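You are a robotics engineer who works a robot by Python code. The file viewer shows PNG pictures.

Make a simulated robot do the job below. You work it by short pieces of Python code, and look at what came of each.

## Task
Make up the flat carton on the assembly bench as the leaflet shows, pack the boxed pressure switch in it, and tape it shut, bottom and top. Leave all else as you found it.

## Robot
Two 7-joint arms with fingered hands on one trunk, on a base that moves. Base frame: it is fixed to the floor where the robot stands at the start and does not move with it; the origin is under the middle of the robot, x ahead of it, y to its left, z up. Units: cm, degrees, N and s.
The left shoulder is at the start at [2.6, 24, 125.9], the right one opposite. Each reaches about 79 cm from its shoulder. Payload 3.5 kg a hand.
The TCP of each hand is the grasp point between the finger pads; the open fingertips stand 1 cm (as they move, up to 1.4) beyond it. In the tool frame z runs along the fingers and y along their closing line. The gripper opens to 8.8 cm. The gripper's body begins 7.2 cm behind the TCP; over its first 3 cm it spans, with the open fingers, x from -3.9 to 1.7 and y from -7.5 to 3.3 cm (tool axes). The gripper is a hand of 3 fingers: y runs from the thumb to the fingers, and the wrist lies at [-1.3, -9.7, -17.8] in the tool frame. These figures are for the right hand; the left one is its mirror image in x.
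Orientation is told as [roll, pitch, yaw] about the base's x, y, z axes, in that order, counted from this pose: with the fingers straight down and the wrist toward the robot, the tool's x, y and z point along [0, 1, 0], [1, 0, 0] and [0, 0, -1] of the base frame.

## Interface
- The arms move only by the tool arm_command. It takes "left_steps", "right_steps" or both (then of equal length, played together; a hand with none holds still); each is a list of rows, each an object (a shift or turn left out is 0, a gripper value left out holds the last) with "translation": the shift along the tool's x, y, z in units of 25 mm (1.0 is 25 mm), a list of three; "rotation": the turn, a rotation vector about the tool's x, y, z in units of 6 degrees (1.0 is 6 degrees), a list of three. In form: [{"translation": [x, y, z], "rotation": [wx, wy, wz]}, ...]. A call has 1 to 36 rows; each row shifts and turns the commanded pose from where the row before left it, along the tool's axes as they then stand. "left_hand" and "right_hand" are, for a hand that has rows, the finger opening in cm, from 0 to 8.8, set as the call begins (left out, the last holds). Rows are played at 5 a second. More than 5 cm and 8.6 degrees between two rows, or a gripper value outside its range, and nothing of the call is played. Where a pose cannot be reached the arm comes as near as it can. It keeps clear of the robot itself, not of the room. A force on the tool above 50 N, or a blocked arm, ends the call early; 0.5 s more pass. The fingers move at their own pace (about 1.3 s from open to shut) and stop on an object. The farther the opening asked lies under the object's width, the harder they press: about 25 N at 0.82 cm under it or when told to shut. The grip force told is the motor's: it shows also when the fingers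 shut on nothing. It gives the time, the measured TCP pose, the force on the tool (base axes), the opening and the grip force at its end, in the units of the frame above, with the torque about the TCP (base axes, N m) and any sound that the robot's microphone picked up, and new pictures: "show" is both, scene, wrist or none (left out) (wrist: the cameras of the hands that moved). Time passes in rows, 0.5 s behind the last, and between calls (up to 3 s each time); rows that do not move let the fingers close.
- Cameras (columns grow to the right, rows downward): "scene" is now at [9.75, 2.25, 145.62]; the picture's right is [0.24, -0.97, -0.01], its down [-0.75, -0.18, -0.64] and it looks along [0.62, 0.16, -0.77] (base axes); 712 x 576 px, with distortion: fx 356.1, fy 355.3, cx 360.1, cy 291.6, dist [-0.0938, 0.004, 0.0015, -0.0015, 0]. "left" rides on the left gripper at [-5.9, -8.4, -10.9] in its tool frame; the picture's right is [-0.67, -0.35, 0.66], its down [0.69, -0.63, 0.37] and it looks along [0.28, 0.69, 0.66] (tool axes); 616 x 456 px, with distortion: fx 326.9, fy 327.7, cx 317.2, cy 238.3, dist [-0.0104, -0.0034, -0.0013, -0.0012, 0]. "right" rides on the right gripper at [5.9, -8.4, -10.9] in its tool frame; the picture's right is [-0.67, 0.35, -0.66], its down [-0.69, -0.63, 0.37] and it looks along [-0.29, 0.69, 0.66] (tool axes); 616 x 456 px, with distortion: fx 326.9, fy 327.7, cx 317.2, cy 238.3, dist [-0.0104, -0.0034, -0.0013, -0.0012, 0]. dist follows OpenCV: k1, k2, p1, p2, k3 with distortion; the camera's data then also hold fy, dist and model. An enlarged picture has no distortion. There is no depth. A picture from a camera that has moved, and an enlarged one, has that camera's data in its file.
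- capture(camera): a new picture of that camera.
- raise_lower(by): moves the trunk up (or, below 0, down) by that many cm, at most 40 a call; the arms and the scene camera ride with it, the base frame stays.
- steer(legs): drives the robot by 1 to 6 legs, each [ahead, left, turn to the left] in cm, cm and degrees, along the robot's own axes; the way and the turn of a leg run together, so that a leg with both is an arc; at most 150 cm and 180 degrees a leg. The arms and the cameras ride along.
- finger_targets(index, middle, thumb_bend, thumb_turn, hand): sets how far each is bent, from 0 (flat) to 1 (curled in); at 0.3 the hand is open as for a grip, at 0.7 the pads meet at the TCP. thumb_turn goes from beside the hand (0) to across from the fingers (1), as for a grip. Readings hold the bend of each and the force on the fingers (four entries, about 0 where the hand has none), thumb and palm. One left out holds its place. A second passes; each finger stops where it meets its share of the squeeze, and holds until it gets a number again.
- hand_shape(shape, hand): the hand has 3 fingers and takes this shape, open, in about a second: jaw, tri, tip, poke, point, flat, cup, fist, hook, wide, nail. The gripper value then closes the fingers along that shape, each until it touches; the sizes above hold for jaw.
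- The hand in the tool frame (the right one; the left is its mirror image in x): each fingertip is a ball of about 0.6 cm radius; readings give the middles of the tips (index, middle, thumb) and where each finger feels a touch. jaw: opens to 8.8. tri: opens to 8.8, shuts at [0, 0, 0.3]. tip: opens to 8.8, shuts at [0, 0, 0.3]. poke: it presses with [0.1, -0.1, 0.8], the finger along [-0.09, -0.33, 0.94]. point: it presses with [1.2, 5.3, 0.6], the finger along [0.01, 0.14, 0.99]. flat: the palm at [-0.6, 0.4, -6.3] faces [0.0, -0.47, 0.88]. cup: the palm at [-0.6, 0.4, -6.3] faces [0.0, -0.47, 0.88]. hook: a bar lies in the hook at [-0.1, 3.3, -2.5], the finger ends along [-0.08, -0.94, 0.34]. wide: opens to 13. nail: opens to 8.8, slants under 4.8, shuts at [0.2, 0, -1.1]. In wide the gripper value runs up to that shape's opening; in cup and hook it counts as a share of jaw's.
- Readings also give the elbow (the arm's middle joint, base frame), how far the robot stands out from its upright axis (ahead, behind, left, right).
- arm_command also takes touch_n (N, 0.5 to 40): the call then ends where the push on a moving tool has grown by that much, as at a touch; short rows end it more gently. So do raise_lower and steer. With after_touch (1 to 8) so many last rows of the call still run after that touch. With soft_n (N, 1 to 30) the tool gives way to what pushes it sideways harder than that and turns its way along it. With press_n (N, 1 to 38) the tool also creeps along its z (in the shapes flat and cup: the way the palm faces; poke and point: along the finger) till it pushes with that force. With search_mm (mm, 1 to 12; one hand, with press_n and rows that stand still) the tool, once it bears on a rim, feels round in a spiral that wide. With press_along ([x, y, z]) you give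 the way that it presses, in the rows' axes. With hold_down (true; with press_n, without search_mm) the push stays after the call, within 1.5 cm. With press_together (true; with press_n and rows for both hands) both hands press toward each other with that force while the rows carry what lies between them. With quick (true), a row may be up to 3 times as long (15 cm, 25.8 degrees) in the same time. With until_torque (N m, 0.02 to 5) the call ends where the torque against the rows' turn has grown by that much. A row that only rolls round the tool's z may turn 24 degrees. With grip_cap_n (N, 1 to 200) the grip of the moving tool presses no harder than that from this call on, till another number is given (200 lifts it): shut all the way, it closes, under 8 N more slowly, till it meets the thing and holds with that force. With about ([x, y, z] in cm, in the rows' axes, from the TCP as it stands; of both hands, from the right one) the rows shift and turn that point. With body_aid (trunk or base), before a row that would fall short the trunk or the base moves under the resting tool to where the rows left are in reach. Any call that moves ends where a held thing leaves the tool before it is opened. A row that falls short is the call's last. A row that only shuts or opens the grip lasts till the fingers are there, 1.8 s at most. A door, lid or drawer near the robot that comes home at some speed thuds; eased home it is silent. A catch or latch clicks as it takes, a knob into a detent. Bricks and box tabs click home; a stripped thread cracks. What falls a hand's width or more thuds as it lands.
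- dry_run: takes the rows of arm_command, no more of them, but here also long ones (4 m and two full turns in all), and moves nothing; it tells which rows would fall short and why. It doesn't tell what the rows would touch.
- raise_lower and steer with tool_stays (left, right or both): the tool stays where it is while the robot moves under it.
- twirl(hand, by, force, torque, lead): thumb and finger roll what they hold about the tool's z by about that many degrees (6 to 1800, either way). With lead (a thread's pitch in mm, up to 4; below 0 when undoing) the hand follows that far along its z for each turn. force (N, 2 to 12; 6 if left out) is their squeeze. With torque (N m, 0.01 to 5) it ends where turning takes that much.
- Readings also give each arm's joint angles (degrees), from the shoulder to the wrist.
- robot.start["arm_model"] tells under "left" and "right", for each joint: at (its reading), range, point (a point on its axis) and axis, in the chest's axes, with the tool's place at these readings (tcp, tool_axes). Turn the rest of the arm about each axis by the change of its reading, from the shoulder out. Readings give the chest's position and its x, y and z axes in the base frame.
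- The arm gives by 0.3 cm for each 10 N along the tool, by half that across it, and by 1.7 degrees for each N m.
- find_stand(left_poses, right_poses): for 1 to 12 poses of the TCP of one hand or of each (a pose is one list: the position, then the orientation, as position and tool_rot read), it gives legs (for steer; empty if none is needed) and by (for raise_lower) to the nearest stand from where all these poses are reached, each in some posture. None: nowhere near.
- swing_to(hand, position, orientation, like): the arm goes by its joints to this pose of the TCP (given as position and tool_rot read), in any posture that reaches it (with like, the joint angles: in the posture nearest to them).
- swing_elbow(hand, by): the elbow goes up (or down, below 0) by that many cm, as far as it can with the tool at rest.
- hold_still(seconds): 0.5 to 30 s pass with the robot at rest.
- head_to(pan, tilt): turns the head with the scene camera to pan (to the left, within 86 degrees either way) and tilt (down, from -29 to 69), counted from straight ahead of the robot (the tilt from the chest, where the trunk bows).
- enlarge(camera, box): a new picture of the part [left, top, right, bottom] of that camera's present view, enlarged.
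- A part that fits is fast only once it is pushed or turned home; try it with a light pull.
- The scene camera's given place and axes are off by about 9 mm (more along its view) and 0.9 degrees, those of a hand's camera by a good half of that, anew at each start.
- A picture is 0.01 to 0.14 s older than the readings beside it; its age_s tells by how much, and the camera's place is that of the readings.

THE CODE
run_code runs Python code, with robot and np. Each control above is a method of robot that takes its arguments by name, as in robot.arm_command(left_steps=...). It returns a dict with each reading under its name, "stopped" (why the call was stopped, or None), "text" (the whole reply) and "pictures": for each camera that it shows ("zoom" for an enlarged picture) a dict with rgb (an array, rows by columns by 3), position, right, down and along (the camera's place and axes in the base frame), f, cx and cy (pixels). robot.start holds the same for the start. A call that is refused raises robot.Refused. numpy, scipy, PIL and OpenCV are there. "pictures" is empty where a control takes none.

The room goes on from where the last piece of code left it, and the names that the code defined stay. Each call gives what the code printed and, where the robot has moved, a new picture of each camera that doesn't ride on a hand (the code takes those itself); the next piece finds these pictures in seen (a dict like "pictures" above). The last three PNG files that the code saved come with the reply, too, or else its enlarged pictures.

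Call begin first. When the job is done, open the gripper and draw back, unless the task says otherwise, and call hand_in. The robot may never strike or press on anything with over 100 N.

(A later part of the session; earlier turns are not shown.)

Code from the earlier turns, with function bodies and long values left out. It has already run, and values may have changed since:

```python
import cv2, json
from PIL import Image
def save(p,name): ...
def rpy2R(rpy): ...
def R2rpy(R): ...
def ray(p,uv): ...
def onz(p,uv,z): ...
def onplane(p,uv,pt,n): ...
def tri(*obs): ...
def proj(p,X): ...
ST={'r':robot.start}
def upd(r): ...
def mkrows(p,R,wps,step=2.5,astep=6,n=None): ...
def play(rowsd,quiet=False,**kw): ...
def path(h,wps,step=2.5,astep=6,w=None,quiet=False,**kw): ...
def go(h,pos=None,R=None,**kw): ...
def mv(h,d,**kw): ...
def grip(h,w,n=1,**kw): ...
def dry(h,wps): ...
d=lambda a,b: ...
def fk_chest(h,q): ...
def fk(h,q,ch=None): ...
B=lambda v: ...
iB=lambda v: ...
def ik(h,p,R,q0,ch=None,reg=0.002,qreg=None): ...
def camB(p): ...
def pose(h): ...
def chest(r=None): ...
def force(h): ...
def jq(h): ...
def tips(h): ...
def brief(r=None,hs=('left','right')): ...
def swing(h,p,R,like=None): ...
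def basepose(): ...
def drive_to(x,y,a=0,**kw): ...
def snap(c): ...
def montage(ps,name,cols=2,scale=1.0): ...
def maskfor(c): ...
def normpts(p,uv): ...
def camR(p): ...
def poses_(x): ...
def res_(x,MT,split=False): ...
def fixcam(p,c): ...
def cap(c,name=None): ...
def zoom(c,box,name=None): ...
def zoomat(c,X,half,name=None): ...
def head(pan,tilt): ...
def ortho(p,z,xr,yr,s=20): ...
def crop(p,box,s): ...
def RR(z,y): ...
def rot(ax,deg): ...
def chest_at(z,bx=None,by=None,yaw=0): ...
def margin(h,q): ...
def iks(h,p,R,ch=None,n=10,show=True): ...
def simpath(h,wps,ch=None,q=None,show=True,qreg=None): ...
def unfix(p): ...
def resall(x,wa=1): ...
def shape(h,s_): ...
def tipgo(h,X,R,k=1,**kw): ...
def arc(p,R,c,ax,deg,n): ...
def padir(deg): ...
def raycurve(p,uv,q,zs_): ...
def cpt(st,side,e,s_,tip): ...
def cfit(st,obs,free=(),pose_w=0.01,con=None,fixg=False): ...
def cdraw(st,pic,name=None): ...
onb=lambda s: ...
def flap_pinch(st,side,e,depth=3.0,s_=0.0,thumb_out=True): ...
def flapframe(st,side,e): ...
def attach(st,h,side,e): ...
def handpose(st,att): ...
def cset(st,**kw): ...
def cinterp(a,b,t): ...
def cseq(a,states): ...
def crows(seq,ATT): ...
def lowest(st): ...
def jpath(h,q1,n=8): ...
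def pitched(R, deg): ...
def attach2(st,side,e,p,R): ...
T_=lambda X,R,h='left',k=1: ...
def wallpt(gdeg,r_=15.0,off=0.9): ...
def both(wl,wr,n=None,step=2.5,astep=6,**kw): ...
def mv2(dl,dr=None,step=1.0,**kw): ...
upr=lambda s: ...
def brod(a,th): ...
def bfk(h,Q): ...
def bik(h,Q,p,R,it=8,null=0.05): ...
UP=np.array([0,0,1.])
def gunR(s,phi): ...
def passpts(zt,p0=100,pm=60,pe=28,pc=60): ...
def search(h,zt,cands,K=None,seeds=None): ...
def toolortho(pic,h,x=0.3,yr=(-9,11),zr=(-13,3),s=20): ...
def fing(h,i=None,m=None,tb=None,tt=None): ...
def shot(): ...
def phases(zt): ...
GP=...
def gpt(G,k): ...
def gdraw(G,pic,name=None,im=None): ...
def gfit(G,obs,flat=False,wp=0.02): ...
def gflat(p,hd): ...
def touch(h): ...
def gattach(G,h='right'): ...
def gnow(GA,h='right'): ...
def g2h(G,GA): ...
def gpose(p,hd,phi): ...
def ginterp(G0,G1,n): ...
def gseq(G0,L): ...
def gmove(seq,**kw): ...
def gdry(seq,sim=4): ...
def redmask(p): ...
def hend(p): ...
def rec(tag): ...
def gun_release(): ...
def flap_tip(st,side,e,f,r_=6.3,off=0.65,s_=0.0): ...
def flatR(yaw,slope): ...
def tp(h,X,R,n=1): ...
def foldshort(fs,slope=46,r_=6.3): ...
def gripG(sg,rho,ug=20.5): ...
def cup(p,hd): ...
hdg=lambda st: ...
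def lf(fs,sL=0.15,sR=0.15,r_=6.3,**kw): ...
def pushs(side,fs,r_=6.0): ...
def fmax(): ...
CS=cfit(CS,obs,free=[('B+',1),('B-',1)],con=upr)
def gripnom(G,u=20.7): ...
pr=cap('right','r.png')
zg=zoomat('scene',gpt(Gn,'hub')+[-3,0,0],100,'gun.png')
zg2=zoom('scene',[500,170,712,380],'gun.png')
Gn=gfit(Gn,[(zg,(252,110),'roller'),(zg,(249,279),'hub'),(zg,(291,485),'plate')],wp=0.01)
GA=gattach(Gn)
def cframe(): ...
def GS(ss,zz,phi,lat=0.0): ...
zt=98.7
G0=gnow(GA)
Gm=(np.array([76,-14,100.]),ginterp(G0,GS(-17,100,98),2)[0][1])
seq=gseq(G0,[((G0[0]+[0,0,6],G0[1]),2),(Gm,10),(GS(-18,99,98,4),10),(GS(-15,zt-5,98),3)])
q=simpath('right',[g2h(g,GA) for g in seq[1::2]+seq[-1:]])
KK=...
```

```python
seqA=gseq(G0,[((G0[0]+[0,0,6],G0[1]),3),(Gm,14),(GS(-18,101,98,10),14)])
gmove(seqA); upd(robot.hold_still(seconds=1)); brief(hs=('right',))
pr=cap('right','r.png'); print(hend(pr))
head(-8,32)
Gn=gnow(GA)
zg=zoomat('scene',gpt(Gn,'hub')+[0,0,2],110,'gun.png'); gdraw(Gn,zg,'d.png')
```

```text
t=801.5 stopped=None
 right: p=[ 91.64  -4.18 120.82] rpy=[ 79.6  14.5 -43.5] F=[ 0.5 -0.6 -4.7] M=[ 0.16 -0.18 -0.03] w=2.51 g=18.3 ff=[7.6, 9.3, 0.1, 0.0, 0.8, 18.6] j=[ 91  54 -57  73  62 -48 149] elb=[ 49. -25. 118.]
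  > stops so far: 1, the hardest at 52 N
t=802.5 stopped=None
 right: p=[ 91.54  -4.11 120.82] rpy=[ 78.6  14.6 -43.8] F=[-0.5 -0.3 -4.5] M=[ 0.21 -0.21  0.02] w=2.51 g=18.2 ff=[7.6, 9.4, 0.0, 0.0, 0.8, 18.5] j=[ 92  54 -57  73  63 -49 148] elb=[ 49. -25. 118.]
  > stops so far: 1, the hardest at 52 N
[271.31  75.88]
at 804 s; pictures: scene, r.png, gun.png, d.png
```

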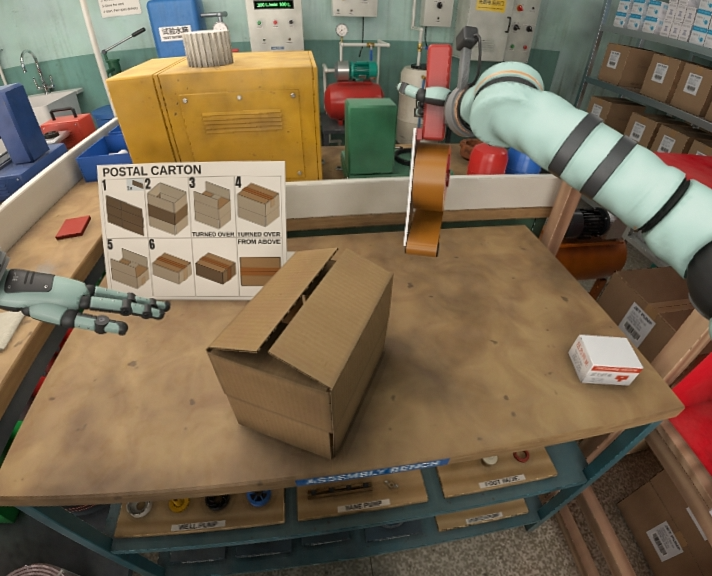

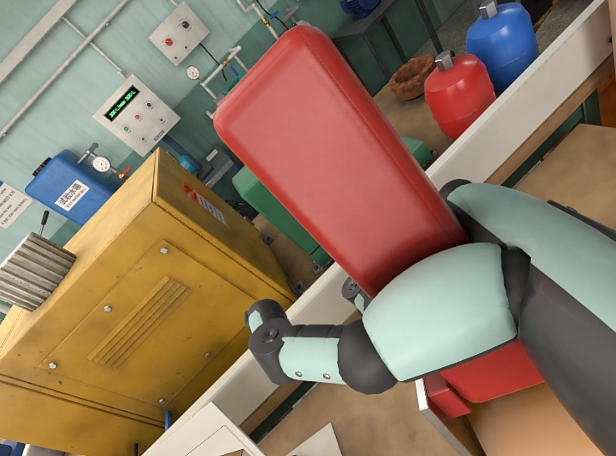

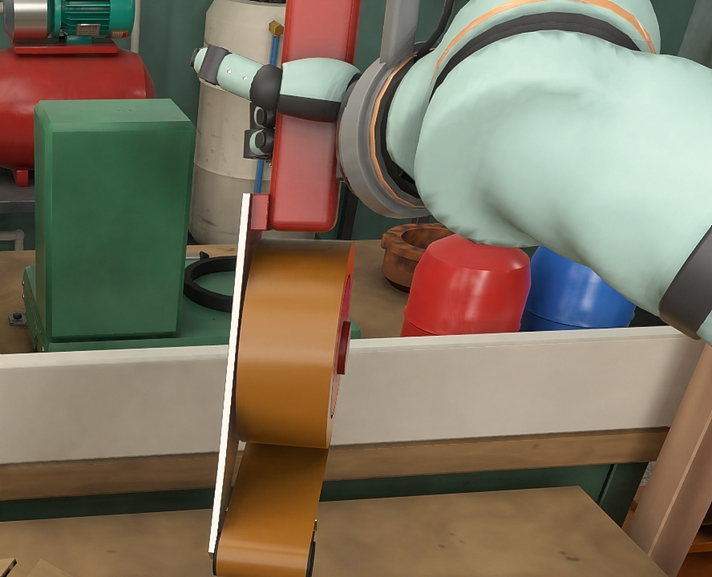

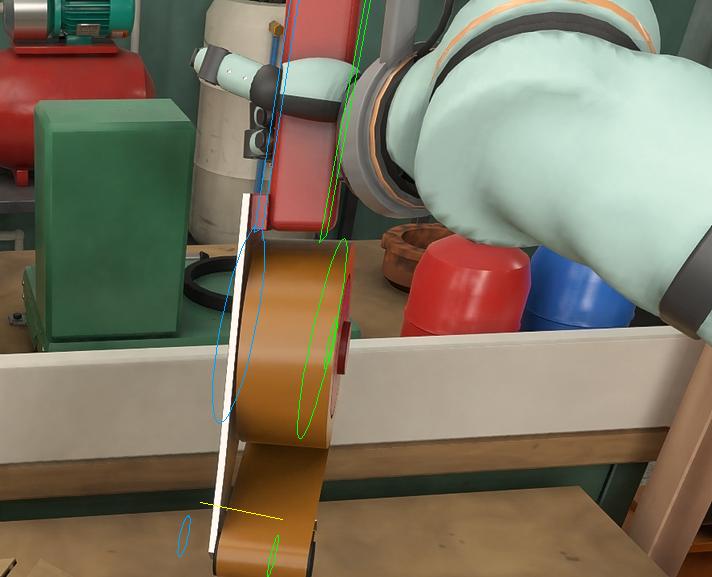

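```python
fing('right',1,1,1,None); fing('right',1,1,1,None)
upd(robot.swing_elbow(hand='right',by=-12)); brief(hs=('right',))
pr=cap('right','r.png'); print(hend(pr))
Gn=gnow(GA)
zg=zoomat('scene',gpt(Gn,'hub')+[0,0,2],135,'gun.png'); pl=cap('left','l.png')
```

```text
{'index': 1, 'middle': 1, 'thumb_bend': 1} -> [0.92, 0.92, 0.46, 0.86] [[0.22, -1.32, -3.65], [-0.88, -1.3, -3.63], [2.23, -1.71, -0.24]] [9.8, 12.3, 0.0, 0.0, 9.3, 28.4]
{'index': 1, 'middle': 1, 'thumb_bend': 1} -> [0.92, 0.92, 0.46, 0.9] [[0.3, -1.16, -3.63], [-0.84, -1.34, -3.66], [1.95, -1.92, 0.01]] [10.4, 11.8, 0.0, 0.0, 12.7, 30.5]
t=807.7 stopped=None
 right: p=[ 91.34  -4.27 120.9 ] rpy=[ 78.5  14.7 -43.8] F=[-0.1 -0.8 -4.7] M=[ 0.15 -0.21  0.01] w=2.5 g=29.5 ff=[10.2, 10.4, 0.1, 0.0, 10.9, 27.6] j=[ 76  25   0  72  45 -77 121] elb=[ 51. -16. 106.]
  > stops so far: 1, the hardest at 52 N
[270.01  79.08]
at 808 s; pictures: scene, r.png, gun.png, l.png
```

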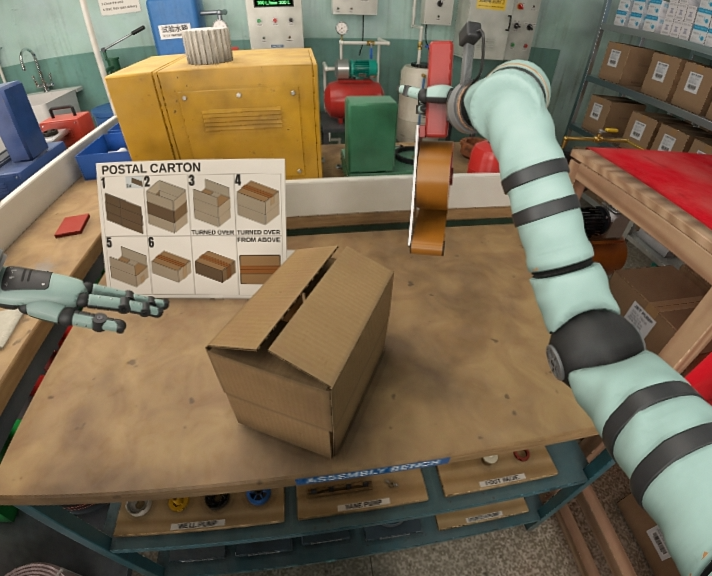

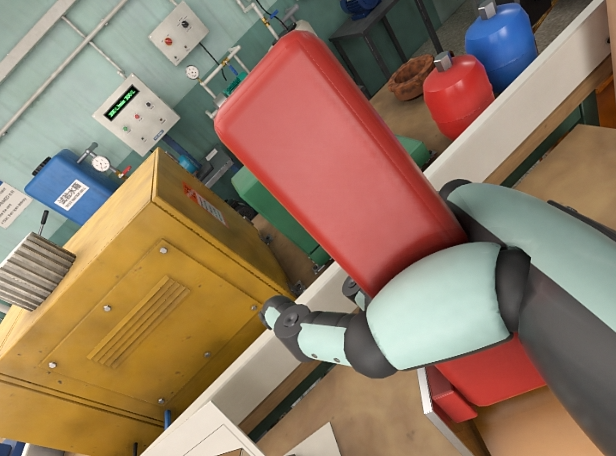

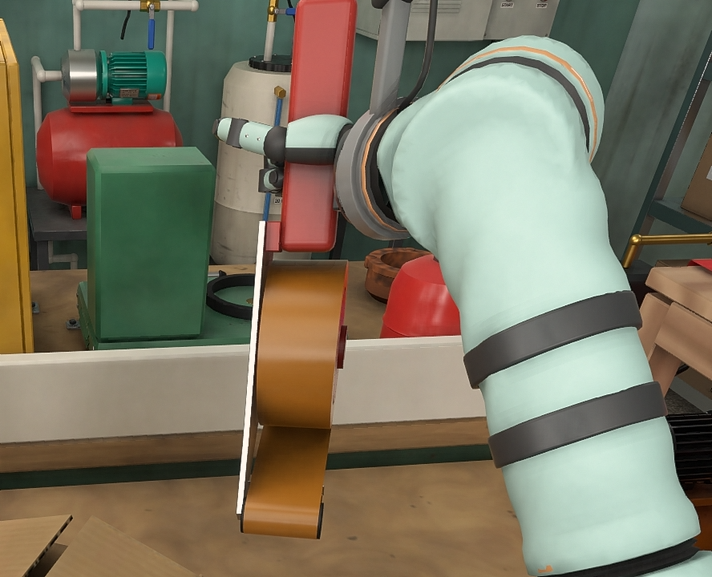

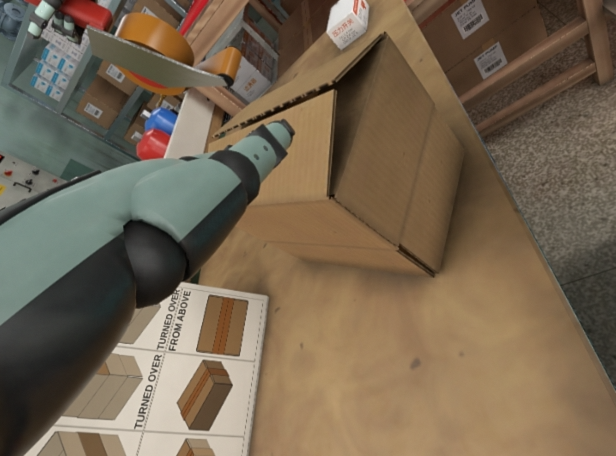

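```python
zl=zoom('left',[70,0,260,130],'l.png'); gdraw(Gn,zl,'d.png')
```

```text
at 808 s; pictures: l.png, d.png
```

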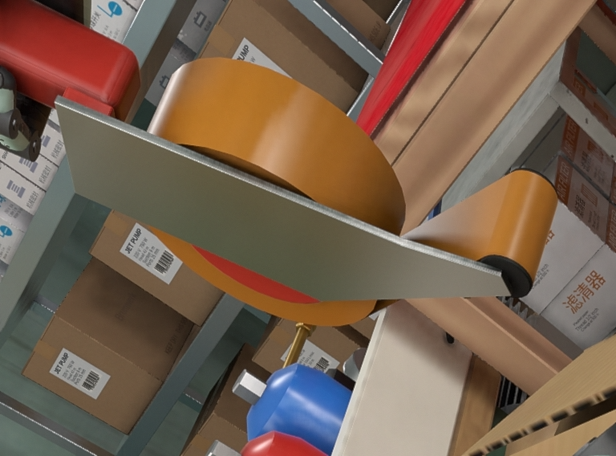

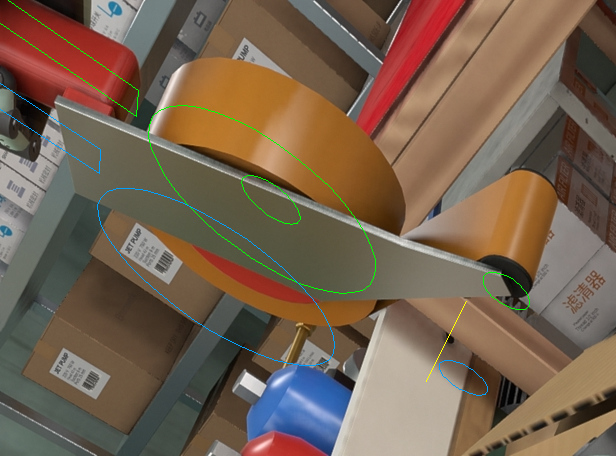

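```python
GP['plateo']=[7.45,18.14,-3.0]
Gn=gfit(Gn,[(zl,(505,276),'rollerb'),(zl,(531,188),'roller'),(zl,(75,191),'plateo'),(zg,(321,520),'roller'),(zg,(241,515),'rollerb'),(zg,(345,347),'hub')],wp=0.003)
gdraw(Gn,zl,'d.png'); gdraw(Gn,zg,'d2.png'); gdraw(Gn,pr,'d3.png'); GA=gattach(Gn); print(GA)
for uv in ((56,100),(75,191),(330,302),(510,294),(501,274),(400,243)):
    X=onplane(zl,uv,Gn[0]-3*Gn[1][:,2],Gn[1][:,2]); print(uv,(X-Gn[0])@Gn[1])
```

```text
gun [ 77.43  -5.52 102.97] [[0.855, -0.402, -0.327], [0.332, -0.058, 0.941], [-0.397, -0.914, 0.084]] res [0.26 0.09 0.3  0.27 0.12 0.25] d [-4.63 -1.06  1.7   0.59 12.23  5.35]
(array([-21.38,  -4.32,  -6.4 ]), array([[-0.03,  1.  , -0.02],
       [ 0.95,  0.03,  0.31],
       [ 0.31, -0.01, -0.95]]))
(56, 100) [ 1.49 17.68 -3.  ]
(75, 191) [ 7.04 17.84 -3.  ]
(330, 302) [ 6.91  6.94 -3.  ]
(510, 294) [ 0.23 -0.64 -3.  ]
(501, 274) [-0.8  -0.02 -3.  ]
(400, 243) [ 0.31  4.28 -3.  ]
at 808 s; pictures: d.png, d2.png, d3.png
```

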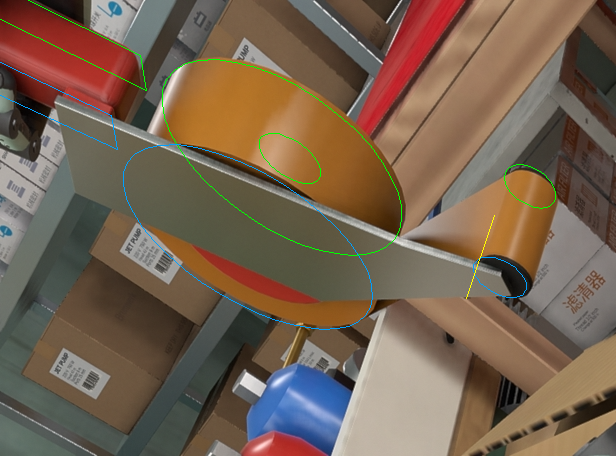

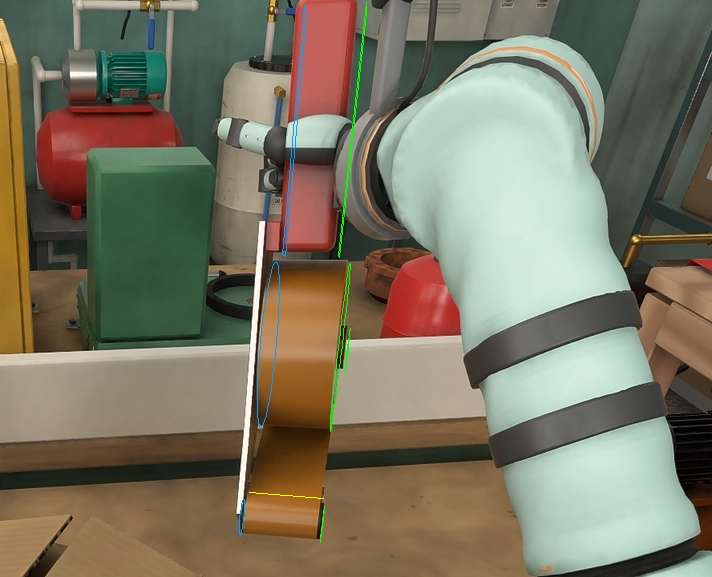

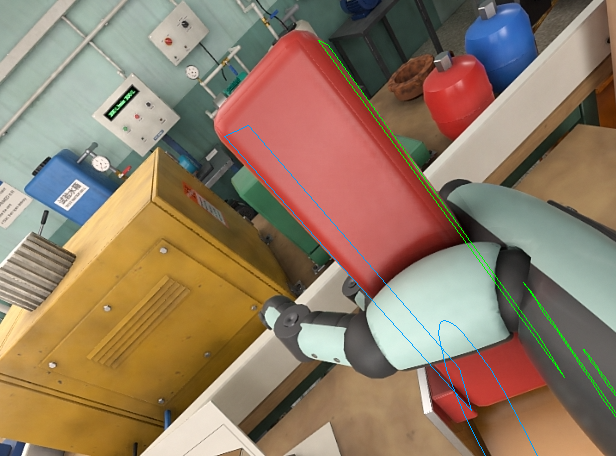

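```python
GP['pt']=[1.6,18.1,-2.85]; GP['pb']=[-0.7,0.1,-2.85]; GP['pto']=[1.6,18.1,-3.0]
obs=[(zl,(505,276),'rollerb'),(zl,(531,188),'roller'),(zl,(75,191),'plateo'),(zl,(56,100),'pto'),(zg,(321,520),'roller'),(zg,(241,515),'rollerb'),(zg,(345,347),'hub'),(zg,(262,222),'pt'),(zg,(240,514),'pb')]
Gn=gfit(Gn,obs,wp=0.003)
gdraw(Gn,zl,'d.png'); gdraw(Gn,zg,'d2.png'); gdraw(Gn,pr,'d3.png'); GA=gattach(Gn); print(GA)
for pic,uv,k in obs: print(k,proj(pic,gpt(Gn,k))[0]-uv)
```

```text
gun [ 77.52  -5.65 102.89] [[0.853, -0.409, -0.323], [0.332, -0.051, 0.942], [-0.402, -0.911, 0.092]] res [0.25 0.05 0.29 0.39 0.29 0.18 0.29 0.13 0.28] d [ 0.09 -0.13 -0.08 -0.5   0.01 -0.28]
(array([-21.42,  -4.15,  -6.43]), array([[-0.02,  1.  , -0.01],
       [ 0.95,  0.03,  0.31],
       [ 0.31, -0.01, -0.95]]))
rollerb [-4.56  2.83]
roller [-0.84 -0.64]
plateo [-4.46  4.61]
pto [-9.68 -0.24]
roller [2.14 3.9 ]
rollerb [1.87 1.95]
hub [3.07 3.03]
pt [ 2.14 -0.04]
pb [-2.24  3.6 ]
at 808 s; pictures: d.png, d2.png, d3.png
```

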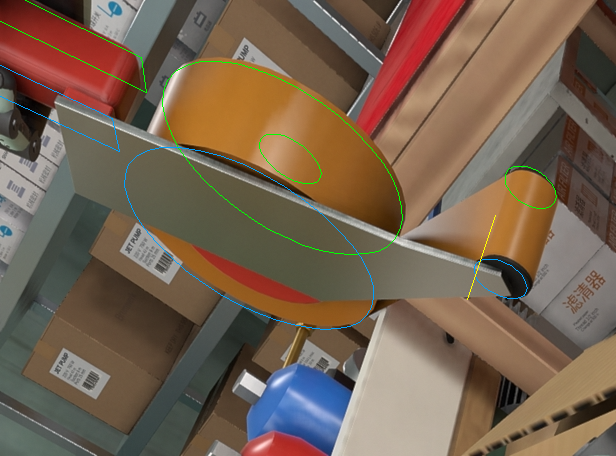

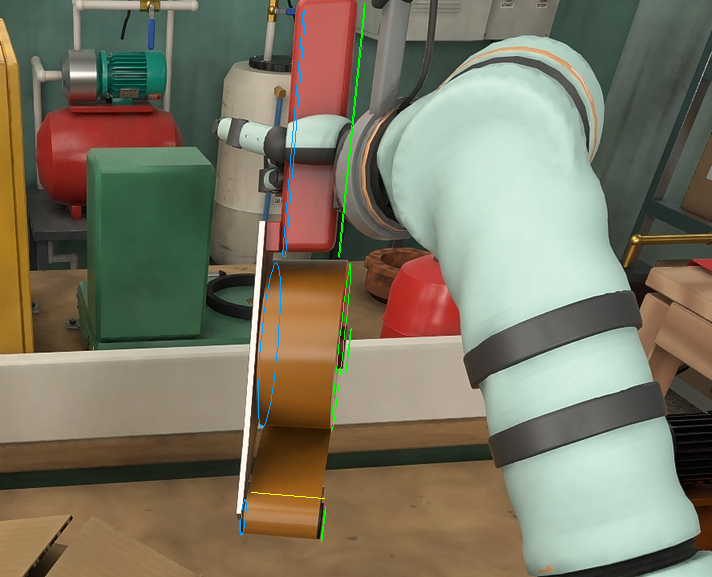

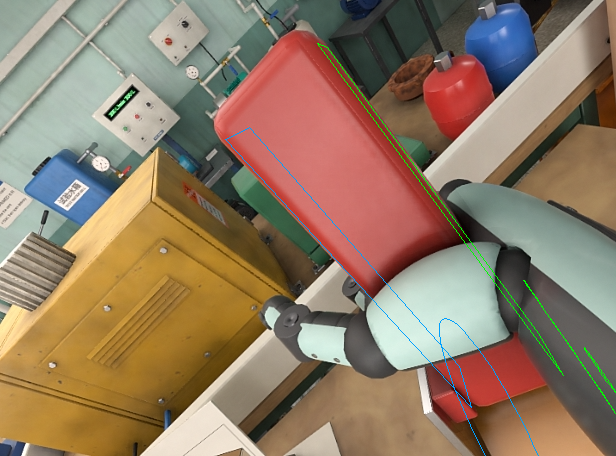

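```python
K1=[(-13.55,zt-5,110),(-13.55,zt,100),(-12.2,zt+1.2,98),(-7,zt+1.2,95)]
K2=[(-7,zt+1.2,95),(2,zt+1.2,88),(12.2,zt+1.2,70),(13.55,zt,35),(13.55,zt-6,33),(14,zt-6,48),(14,zt-6,65)]
cands=[(1,0,150.5,dx,dy,cz) for dx in (50,56,62,66) for dy in (-24,-16,-8,0,8) for cz in (108,114,120,126,132)]
for nm,K in (('all',K1+K2[1:]),('K1',K1),('K2',K2)):
    sc,Qs=search('right',zt,cands,K=K)
    idx=np.argsort(-sc)[:8]
    print(nm,[(cands[i][3:],round(sc[i])) for i in idx], 'now',sc[cands.index((1,0,150.5,56,0,114))].round())
    print(Qs[idx[0]].round(0))
```

```text
all [((50, 0, 126), 15), ((56, 8, 114), 14), ((50, 0, 132), 14), ((50, 0, 108), 13), ((56, 0, 108), 13), ((50, 8, 132), 13), ((50, 8, 126), 12), ((56, 0, 114), 11)] now 11.0
[[  87.   32.  -98.   59.   17.  -38. -143.]
 [  90.   38.  -94.   74.   16.  -54. -142.]
 [  91.   39.  -92.   80.   17.  -60. -143.]
 [  88.   40.  -89.   93.   20.  -76. -141.]
 [  85.   34.  -84.  109.   24. -106. -137.]
 [  75.   12.  -84.  115.   17. -142. -143.]
 [  71.   -5. -106.   98.  -10. -148. -157.]
 [  60.   -7. -110.   86.  -23. -141. -156.]
 [  60.   -2. -101.   97.  -17. -138. -155.]
 [  61.    5.  -91.  106.   -6. -135. -150.]]
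K1 [((56, 8, 108), 36), ((56, 8, 114), 35), ((50, 8, 108), 33), ((50, 8, 114), 32), ((50, 8, 120), 31), ((56, 0, 108), 27), ((50, 0, 120), 26), ((50, -8, 126), 26)] now 25.0
[[ 80.  20.   2.  63.  31. -64. 124.]
 [ 81.  20.   1.  73.  27. -67. 124.]
 [ 80.  19.   1.  78.  26. -71. 125.]
 [ 76.  13.   1.  93.  23. -81. 129.]]
K2 [((62, 0, 120), 23), ((62, 8, 126), 22), ((62, 8, 132), 22), ((62, 8, 120), 21), ((50, 0, 126), 20), ((56, 8, 132), 19), ((66, 8, 108), 19), ((62, 0, 126), 19)] now 16.0
[[ 104.   31.  -99.   60.   23.  -47. -148.]
 [ 102.   34.  -91.   87.   25.  -79. -142.]
 [  98.   22.  -87.  104.   26. -121. -139.]
 [  92.    4. -102.   96.    3. -140. -148.]
 [  81.    1. -106.   86.   -9. -136. -149.]
 [  82.    6.  -96.   94.   -3. -131. -148.]
 [  83.   14.  -88.  100.    8. -124. -144.]]
at 808 s; pictures: none, as the robot has not moved
```

```python
def gdry2(Ks,step=4,astep=9):
    wps=[g2h(GS(*k),GA) for k in Ks]; rows=[];idx=[]
    p,R=pose('right')
    for w_ in wps:
        rows+=mkrows(p,R,[w_],step,astep); idx.append(len(rows)); p,R=w_
    r=robot.dry_run(right_steps=rows[:36]); print(idx,r['text'][:900]); return r
Ks=[(-17,zt-5,105),(-13.55,zt-5,105),(-13.55,zt,100),(-12.2,zt+1.2,98),(-7,zt+1.2,95),(2,zt+1.2,88),(12.2,zt+1.2,70),(12.6,zt+1.2,50),(13.55,zt,35),(13.55,zt-6,33),(14,zt-6,48),(14,zt-6,65)]
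r=gdry2(Ks,5,12)
simpath('right',[g2h(GS(*k),GA) for k in Ks])
```

```text
[3, 4, 6, 7, 9, 12, 16, 18, 20, 22, 24, 26] every row is in reach
right fingertips at the last pose, as now bent (base frame): [[48.6, 35.6, 113.7], [49.0, 35.5, 112.7], [49.5, 39.1, 115.4]]
   [ 98.07   4.   113.06] [ 80.  13.  -7.  46.  14. -43. 128.] err 0.0 m 36 elb [ 52.  -9. 107.]
   [ 95.06   5.7  113.06] [ 74.  10.  -5.  60.  12. -52. 131.] err 0.0 m 33 elb [ 51.  -8. 103.]
   [ 93.56   6.55 118.92] [ 77.   9.  -4.  65.  11. -57. 130.] err 0.0 m 32 elb [ 52.  -8. 105.]
   [ 91.76   7.56 120.43] [ 76.   8.  -4.  71.  10. -61. 131.] err 0.0 m 31 elb [ 51.  -7. 104.]
   [ 86.29  10.66 120.83] [ 70.   2.  -5.  85.   6. -70. 132.] err 0.0 m 25 elb [ 49.  -5. 100.]
   [ 76.19  16.37 121.56] [ 61.  -9. -14. 104.  -6. -80. 133.] err 0.0 m 14 elb [45. -1. 96.]
   [ 61.29  24.81 121.94] [ 51. -16. -40. 115. -31. -81. 133.] err 0.0 m 7 elb [40.  2. 92.]
   [ 54.5   28.65 119.83] [ 49. -10. -56. 115. -50. -76. 136.] err 0.0 m 13 elb [40. -0. 91.]
   [ 49.47  31.49 115.45] [ 46.  -6. -68. 111. -67. -72. 141.] err 0.0 m 17 elb [39. -3. 90.]
   [ 48.97  31.78 108.94] [ 40.  -3. -72. 104. -79. -72. 153.] err 0.0 m 19 elb [37. -5. 88.]
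   [ 52.68  29.68 112.28] [ 35.  -9. -63. 110. -70. -67. 146.] err 0.0 m 14 elb [34. -2. 87.]
   [ 58.06  26.63 114.46] [ 32. -16. -51. 114. -54. -66. 136.] err 0.0 m 7 elb [33.  1. 88.]
at 808 s; pictures: scene
```

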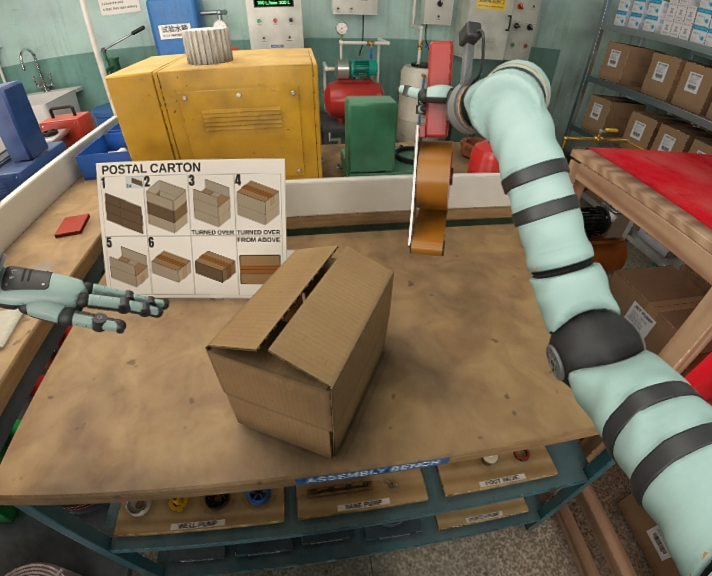

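```python
def CP(ss,lat,zz):
    c,s,b,hd=cframe(); return np.r_[c,0]+s*ss+b*lat+UP*zz
def toC(X):
    c,s,b,hd=cframe(); d=np.array(X)-np.r_[c,0]; return np.stack([d@s,d@b,d@UP],-1)
RH=flatR(-85,12)
w1=tp('left',CP(-5,1.3,106),RH); w2=tp('left',CP(-5,1.3,102.6),RH)
simpath('left',[w1,w2,tp('left',CP(-5,1.3,99.3),RH)])
path('left',[(pose('left')[0]+[0,0,5],None),w1[:2],w2[:2]],step=2.5)
head(0,42)
print(toC(tips('left')))
z=zoomat('scene',CP(0,0,98),130,'j1.png')
```

```text
[ 73.5   17.56 101.92] [ 70.  32. -24.  74. 121. -96. -14.] err 0.0 m 43 elb [ 51.  45. 105.]
   [73.5  17.56 98.52] [ 66.  30. -23.  74. 117. -95. -17.] err 0.0 m 47 elb [ 50.  45. 102.]
   [73.5  17.56 95.22] [ 63.  28. -22.  73. 114. -94. -21.] err 0.0 m 50 elb [ 49.  44. 100.]
t=810.9 stopped=None
 left: p=[73.53 17.48 98.37] rpy=[  0.  -16.2 -84.8] F=[0.3 0.  0.9] M=[-0.04  0.01 -0.02] w=0.0 g=0.0 ff=[0.0, 0.4, 0.0, 0.0, 0.0, 0.0] j=[ 69  37 -34  75 123 -85 -21] elb=[ 50.  47. 105.]
  > stops so far: 1, the hardest at 52 N
[[ -3.14   1.67 102.54]
 [ -5.11   1.19 102.07]
 [  1.01   0.02 103.53]]
at 812 s; pictures: scene, j1.png
```

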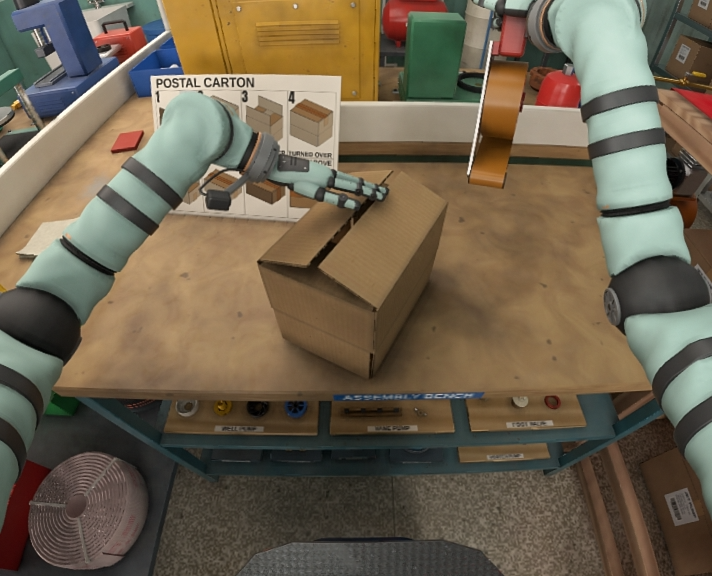

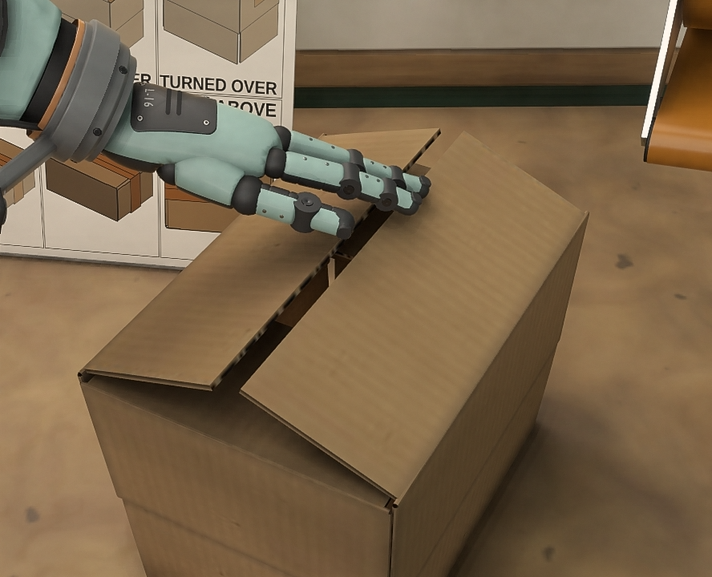

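```python
def ldown(F=10,zmin=98.6,dz=0.3):
    for k in range(12):
        f=force('left')[2]; zt_=tips('left')[1][2]
        if f>F-1 or zt_<zmin: break
        path('left',[(pose('left')[0]+[0,0,-dz],None,2)],quiet=True); upd(robot.hold_still(seconds=0.5)); print(toC(tips('left')[1]),force('left'),ST['r']['left_finger forces'])
mv('left',[0,0,-2.1],step=0.4); upd(robot.hold_still(seconds=0.5)); print(toC(tips('left')),force('left'))
ldown(10)
z=zoomat('scene',CP(0,0,98),130,'j1.png')
```

```text
t=813.7 stopped=None
 left: p=[73.48 17.46 96.55] rpy=[  0.1 -16.2 -84.8] F=[-0.5 -0.2  3.3] M=[-0.12  0.    0.02] w=8.06 g=0.0 ff=[0.6, 0.9, 0.0, 0.0, 1.4, 0.1] j=[ 67  36 -34  75 121 -84 -23] elb=[ 50.  47. 104.]
  > stops so far: 1, the hardest at 52 N
[[ -3.06   1.83 100.78]
 [ -5.09   1.39 100.83]
 [  0.99   0.01 101.8 ]] [-0.75 -1.68  2.9 ]
[ -5.18   1.45 100.44] [-1.02  0.    3.  ] [0.1, 2.5, 0.0, 0.0, 0.2, 0.0]
[-5.    1.55 99.98] [0.   0.51 2.2 ] [0.1, 2.8, 0.0, 0.0, 0.1, 0.1]
[-5.11  1.36 99.86] [-0.22 -0.06  3.5 ] [0.1, 3.4, 0.0, 0.0, 0.2, 0.0]
[-5.12  1.41 99.58] [-0.2   0.04  3.9 ] [0.1, 3.9, 0.1, 0.0, 0.1, 0.0]
[-5.09  1.51 99.33] [ 0.29 -1.59  3.5 ] [0.0, 3.9, 0.0, 0.0, 0.4, 0.0]
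[-5.11  1.45 99.25] [ 0.21 -0.45  6.4 ] [0.4, 5.5, 0.0, 0.1, 1.1, 0.0]
[-5.11  1.22 99.14] [0.24 0.16 9.7 ] [1.9, 6.7, 0.0, 0.0, 1.0, 0.0]
at 824 s; pictures: scene, j1.png
```

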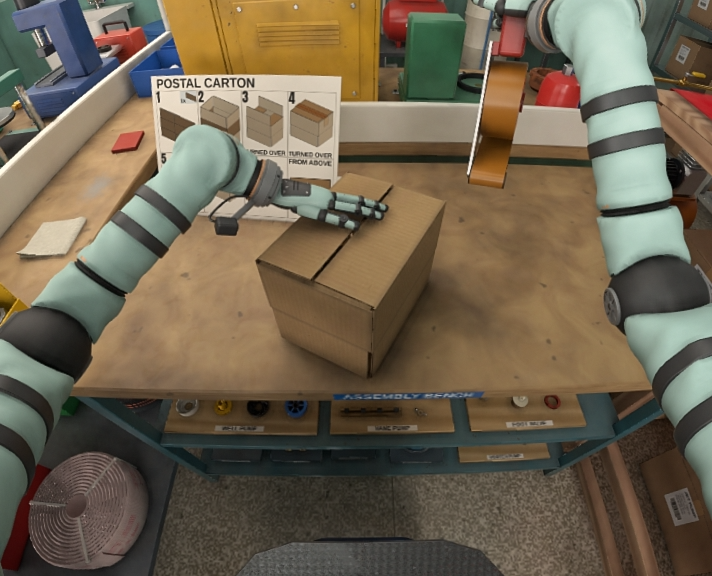

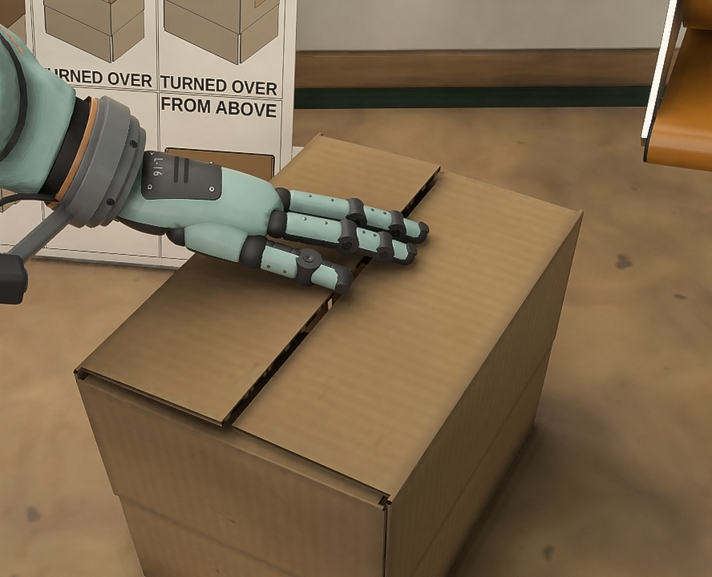

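```python
def lrot(ax,deg,n=3,c=None):
    p,R=pose('left'); c=tips('left')[1] if c is None else c; Q=rot(ax,deg)
    path('left',[(c+Q@(p-c),Q@R,n)],quiet=True); upd(robot.hold_still(seconds=0.5)); print(toC(tips('left')).round(2).tolist(),force('left'),ST['r']['left_finger forces'],R2rpy(pose('left')[1]))
axl=padir(-85+90)
lrot(axl,-3); lrot(axl,-2.5)
z=zoomat('scene',CP(0,0,98),130,'j1.png')
```

```text
[[-2.95, 1.69, 99.23], [-5.04, 1.3, 99.1], [1.11, -0.05, 99.75]] [ 0.04 -0.82 10.8 ] [2.1, 7.2, 0.0, 0.0, 1.6, 0.0] [  0.  -20.3 -84.9]
[[-2.94, 1.72, 99.16], [-5.03, 1.34, 99.08], [1.14, -0.02, 99.52]] [ 0.57 -0.73 10.  ] [2.0, 7.0, 0.0, 0.0, 2.1, 0.0] [  0.1 -22.9 -84.9]
at 827 s; pictures: scene, j1.png
```

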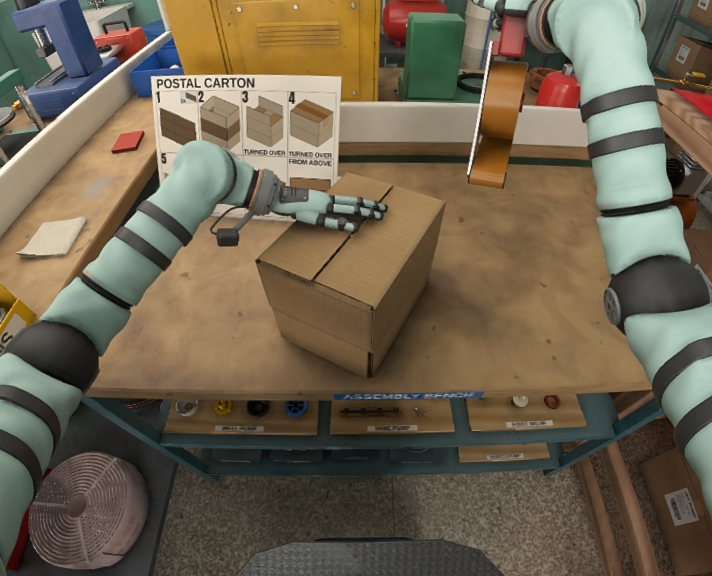

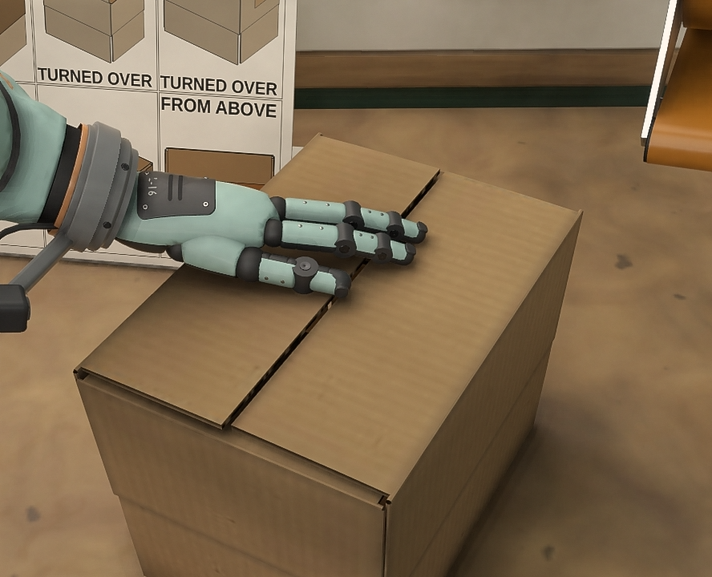

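```python
lrot(padir(-85),2.5)
z=zoomat('scene',CP(0,0,95),140,'j1.png')
G0=gnow(GA)
seq=gseq(G0,[(GS(-18.5,102,105,6),5),(GS(-18,100,105,0),4),(GS(-17,zt-5,105,0),4)])
gmove(seq); upd(robot.hold_still(seconds=0.5))
pr=cap('right','r.png'); print(hend(pr))
Gn=gnow(GA); z2=zoomat('scene',CP(-15,0,104),110,'j2.png'); gdraw(Gn,z2,'d.png'); pl=cap('left','l.png')
```

```text
[[-2.83, 1.66, 99.3], [-4.92, 1.28, 99.28], [1.32, -0.12, 99.69]] [ 1.62 -1.55 11.  ] [2.7, 6.9, 0.0, 0.1, 1.9, 0.0] [  2.3 -22.9 -85.7]
t=831.6 stopped=None
 right: p=[ 98.03   3.99 113.07] rpy=[ 84.8  12.6 -47.8] F=[ 0.4  0.1 -4.6] M=[ 0.14 -0.21 -0.02] w=2.5 g=28.2 ff=[10.0, 9.9, 0.0, 0.0, 9.7, 25.9] j=[ 80  13  -7  47  14 -44 128] elb=[ 52.  -9. 107.]
  > stops so far: 1, the hardest at 52 N
[267.85  82.52]
at 832 s; pictures: scene, j2.png, d.png, l.png
```

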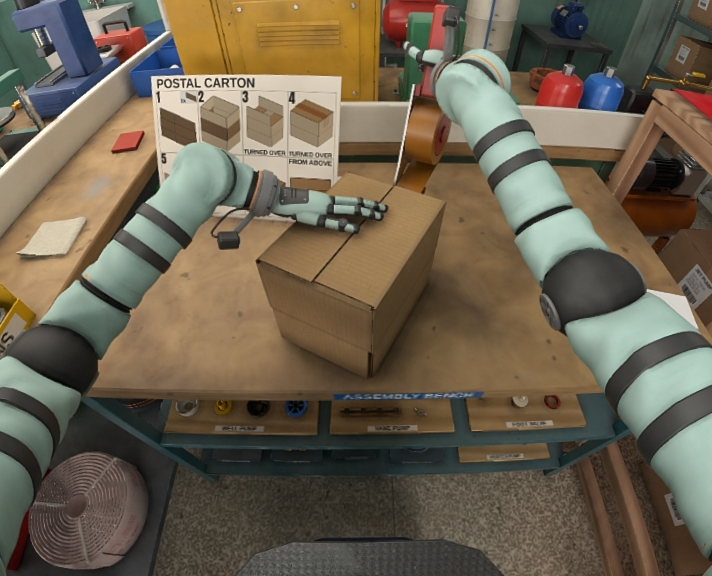

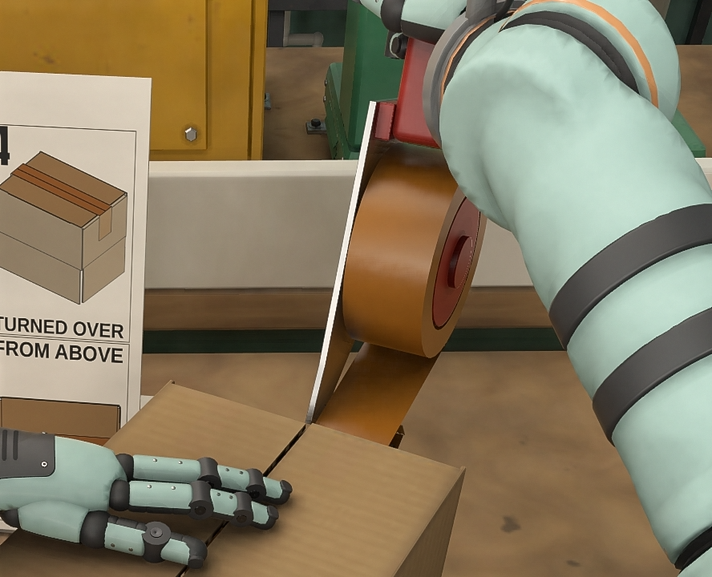

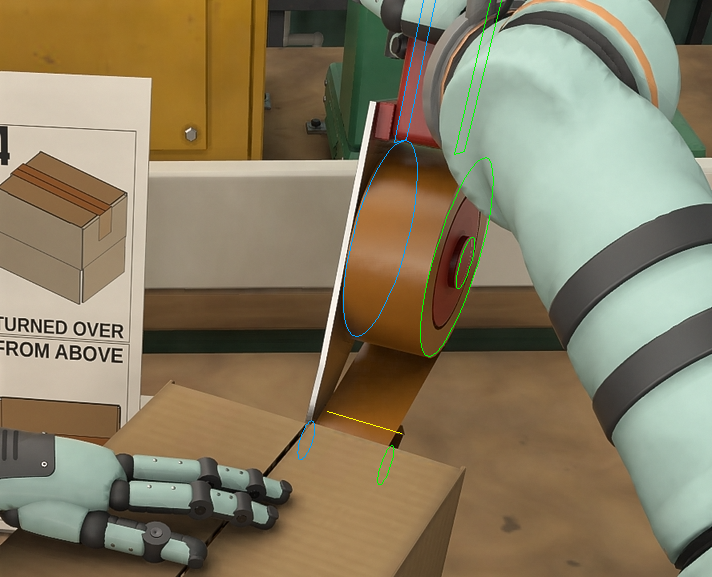

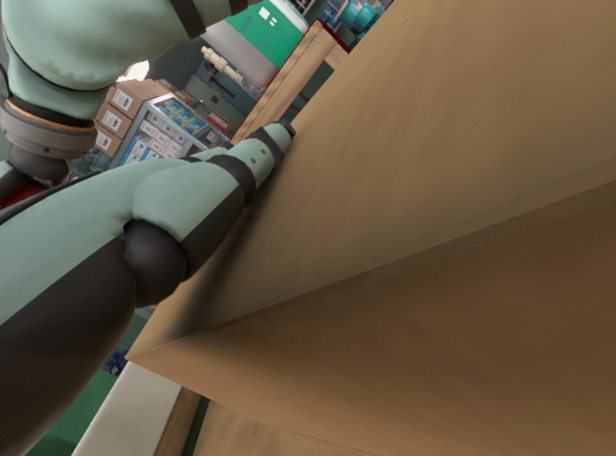

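```python
CS=cset(CS,f={('B+',1):90,('B-',1):89})
z=zoomat('scene',CP(0,0,93),125,'j1.png'); cdraw(CS,z,'d.png')
```

```text
at 832 s; pictures: j1.png, d.png
```

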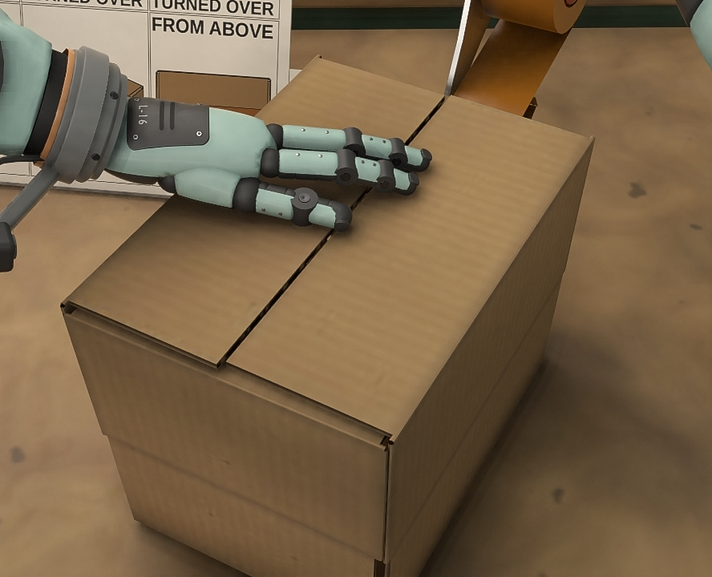

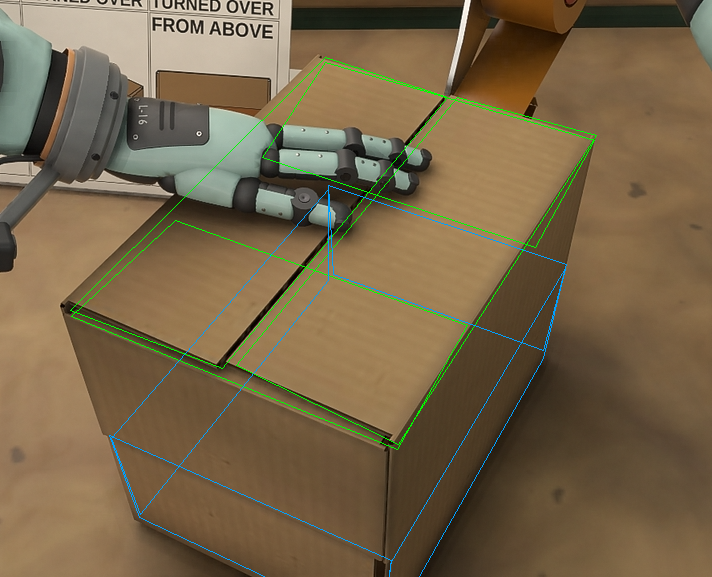

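```python
for zz in (98.6,98.8):
    print(zz,[toC(onz(z,uv,zz))[:2].round(2).tolist() for uv in ((445,97),(222,363),(320,56),(594,137),(62,305),(393,438))])
print(proj(z,tips('left')))
print(toC(gnow(GA)[0]))
zt2=zoomat('scene',tips('left')[0],40,'t.png'); im=np.array(zt2['rgb'],np.uint8).copy()
for X in tips('left'):
    u=proj(zt2,X)[0]; d=(X-zt2['position'])@zt2['along']; cv2.circle(im,tuple(u.round().astype(int)),int(0.6/d*zt2['f']),(0,255,0),1)
Image.fromarray(im).save('t.png')
```

```text
98.6 [[-11.75, -0.4], [11.67, -0.49], [-11.93, -8.94], [-12.32, 8.55], [12.29, -9.21], [11.69, 8.26]]
98.8 [[-11.48, -0.29], [11.81, -0.37], [-11.66, -8.78], [-12.04, 8.61], [12.42, -9.04], [11.83, 8.32]]
[[405.33 184.03]
 [419.65 160.52]
 [340.98 215.01]]
[-16.99   0.1   93.73]
at 832 s; pictures: t.png
```

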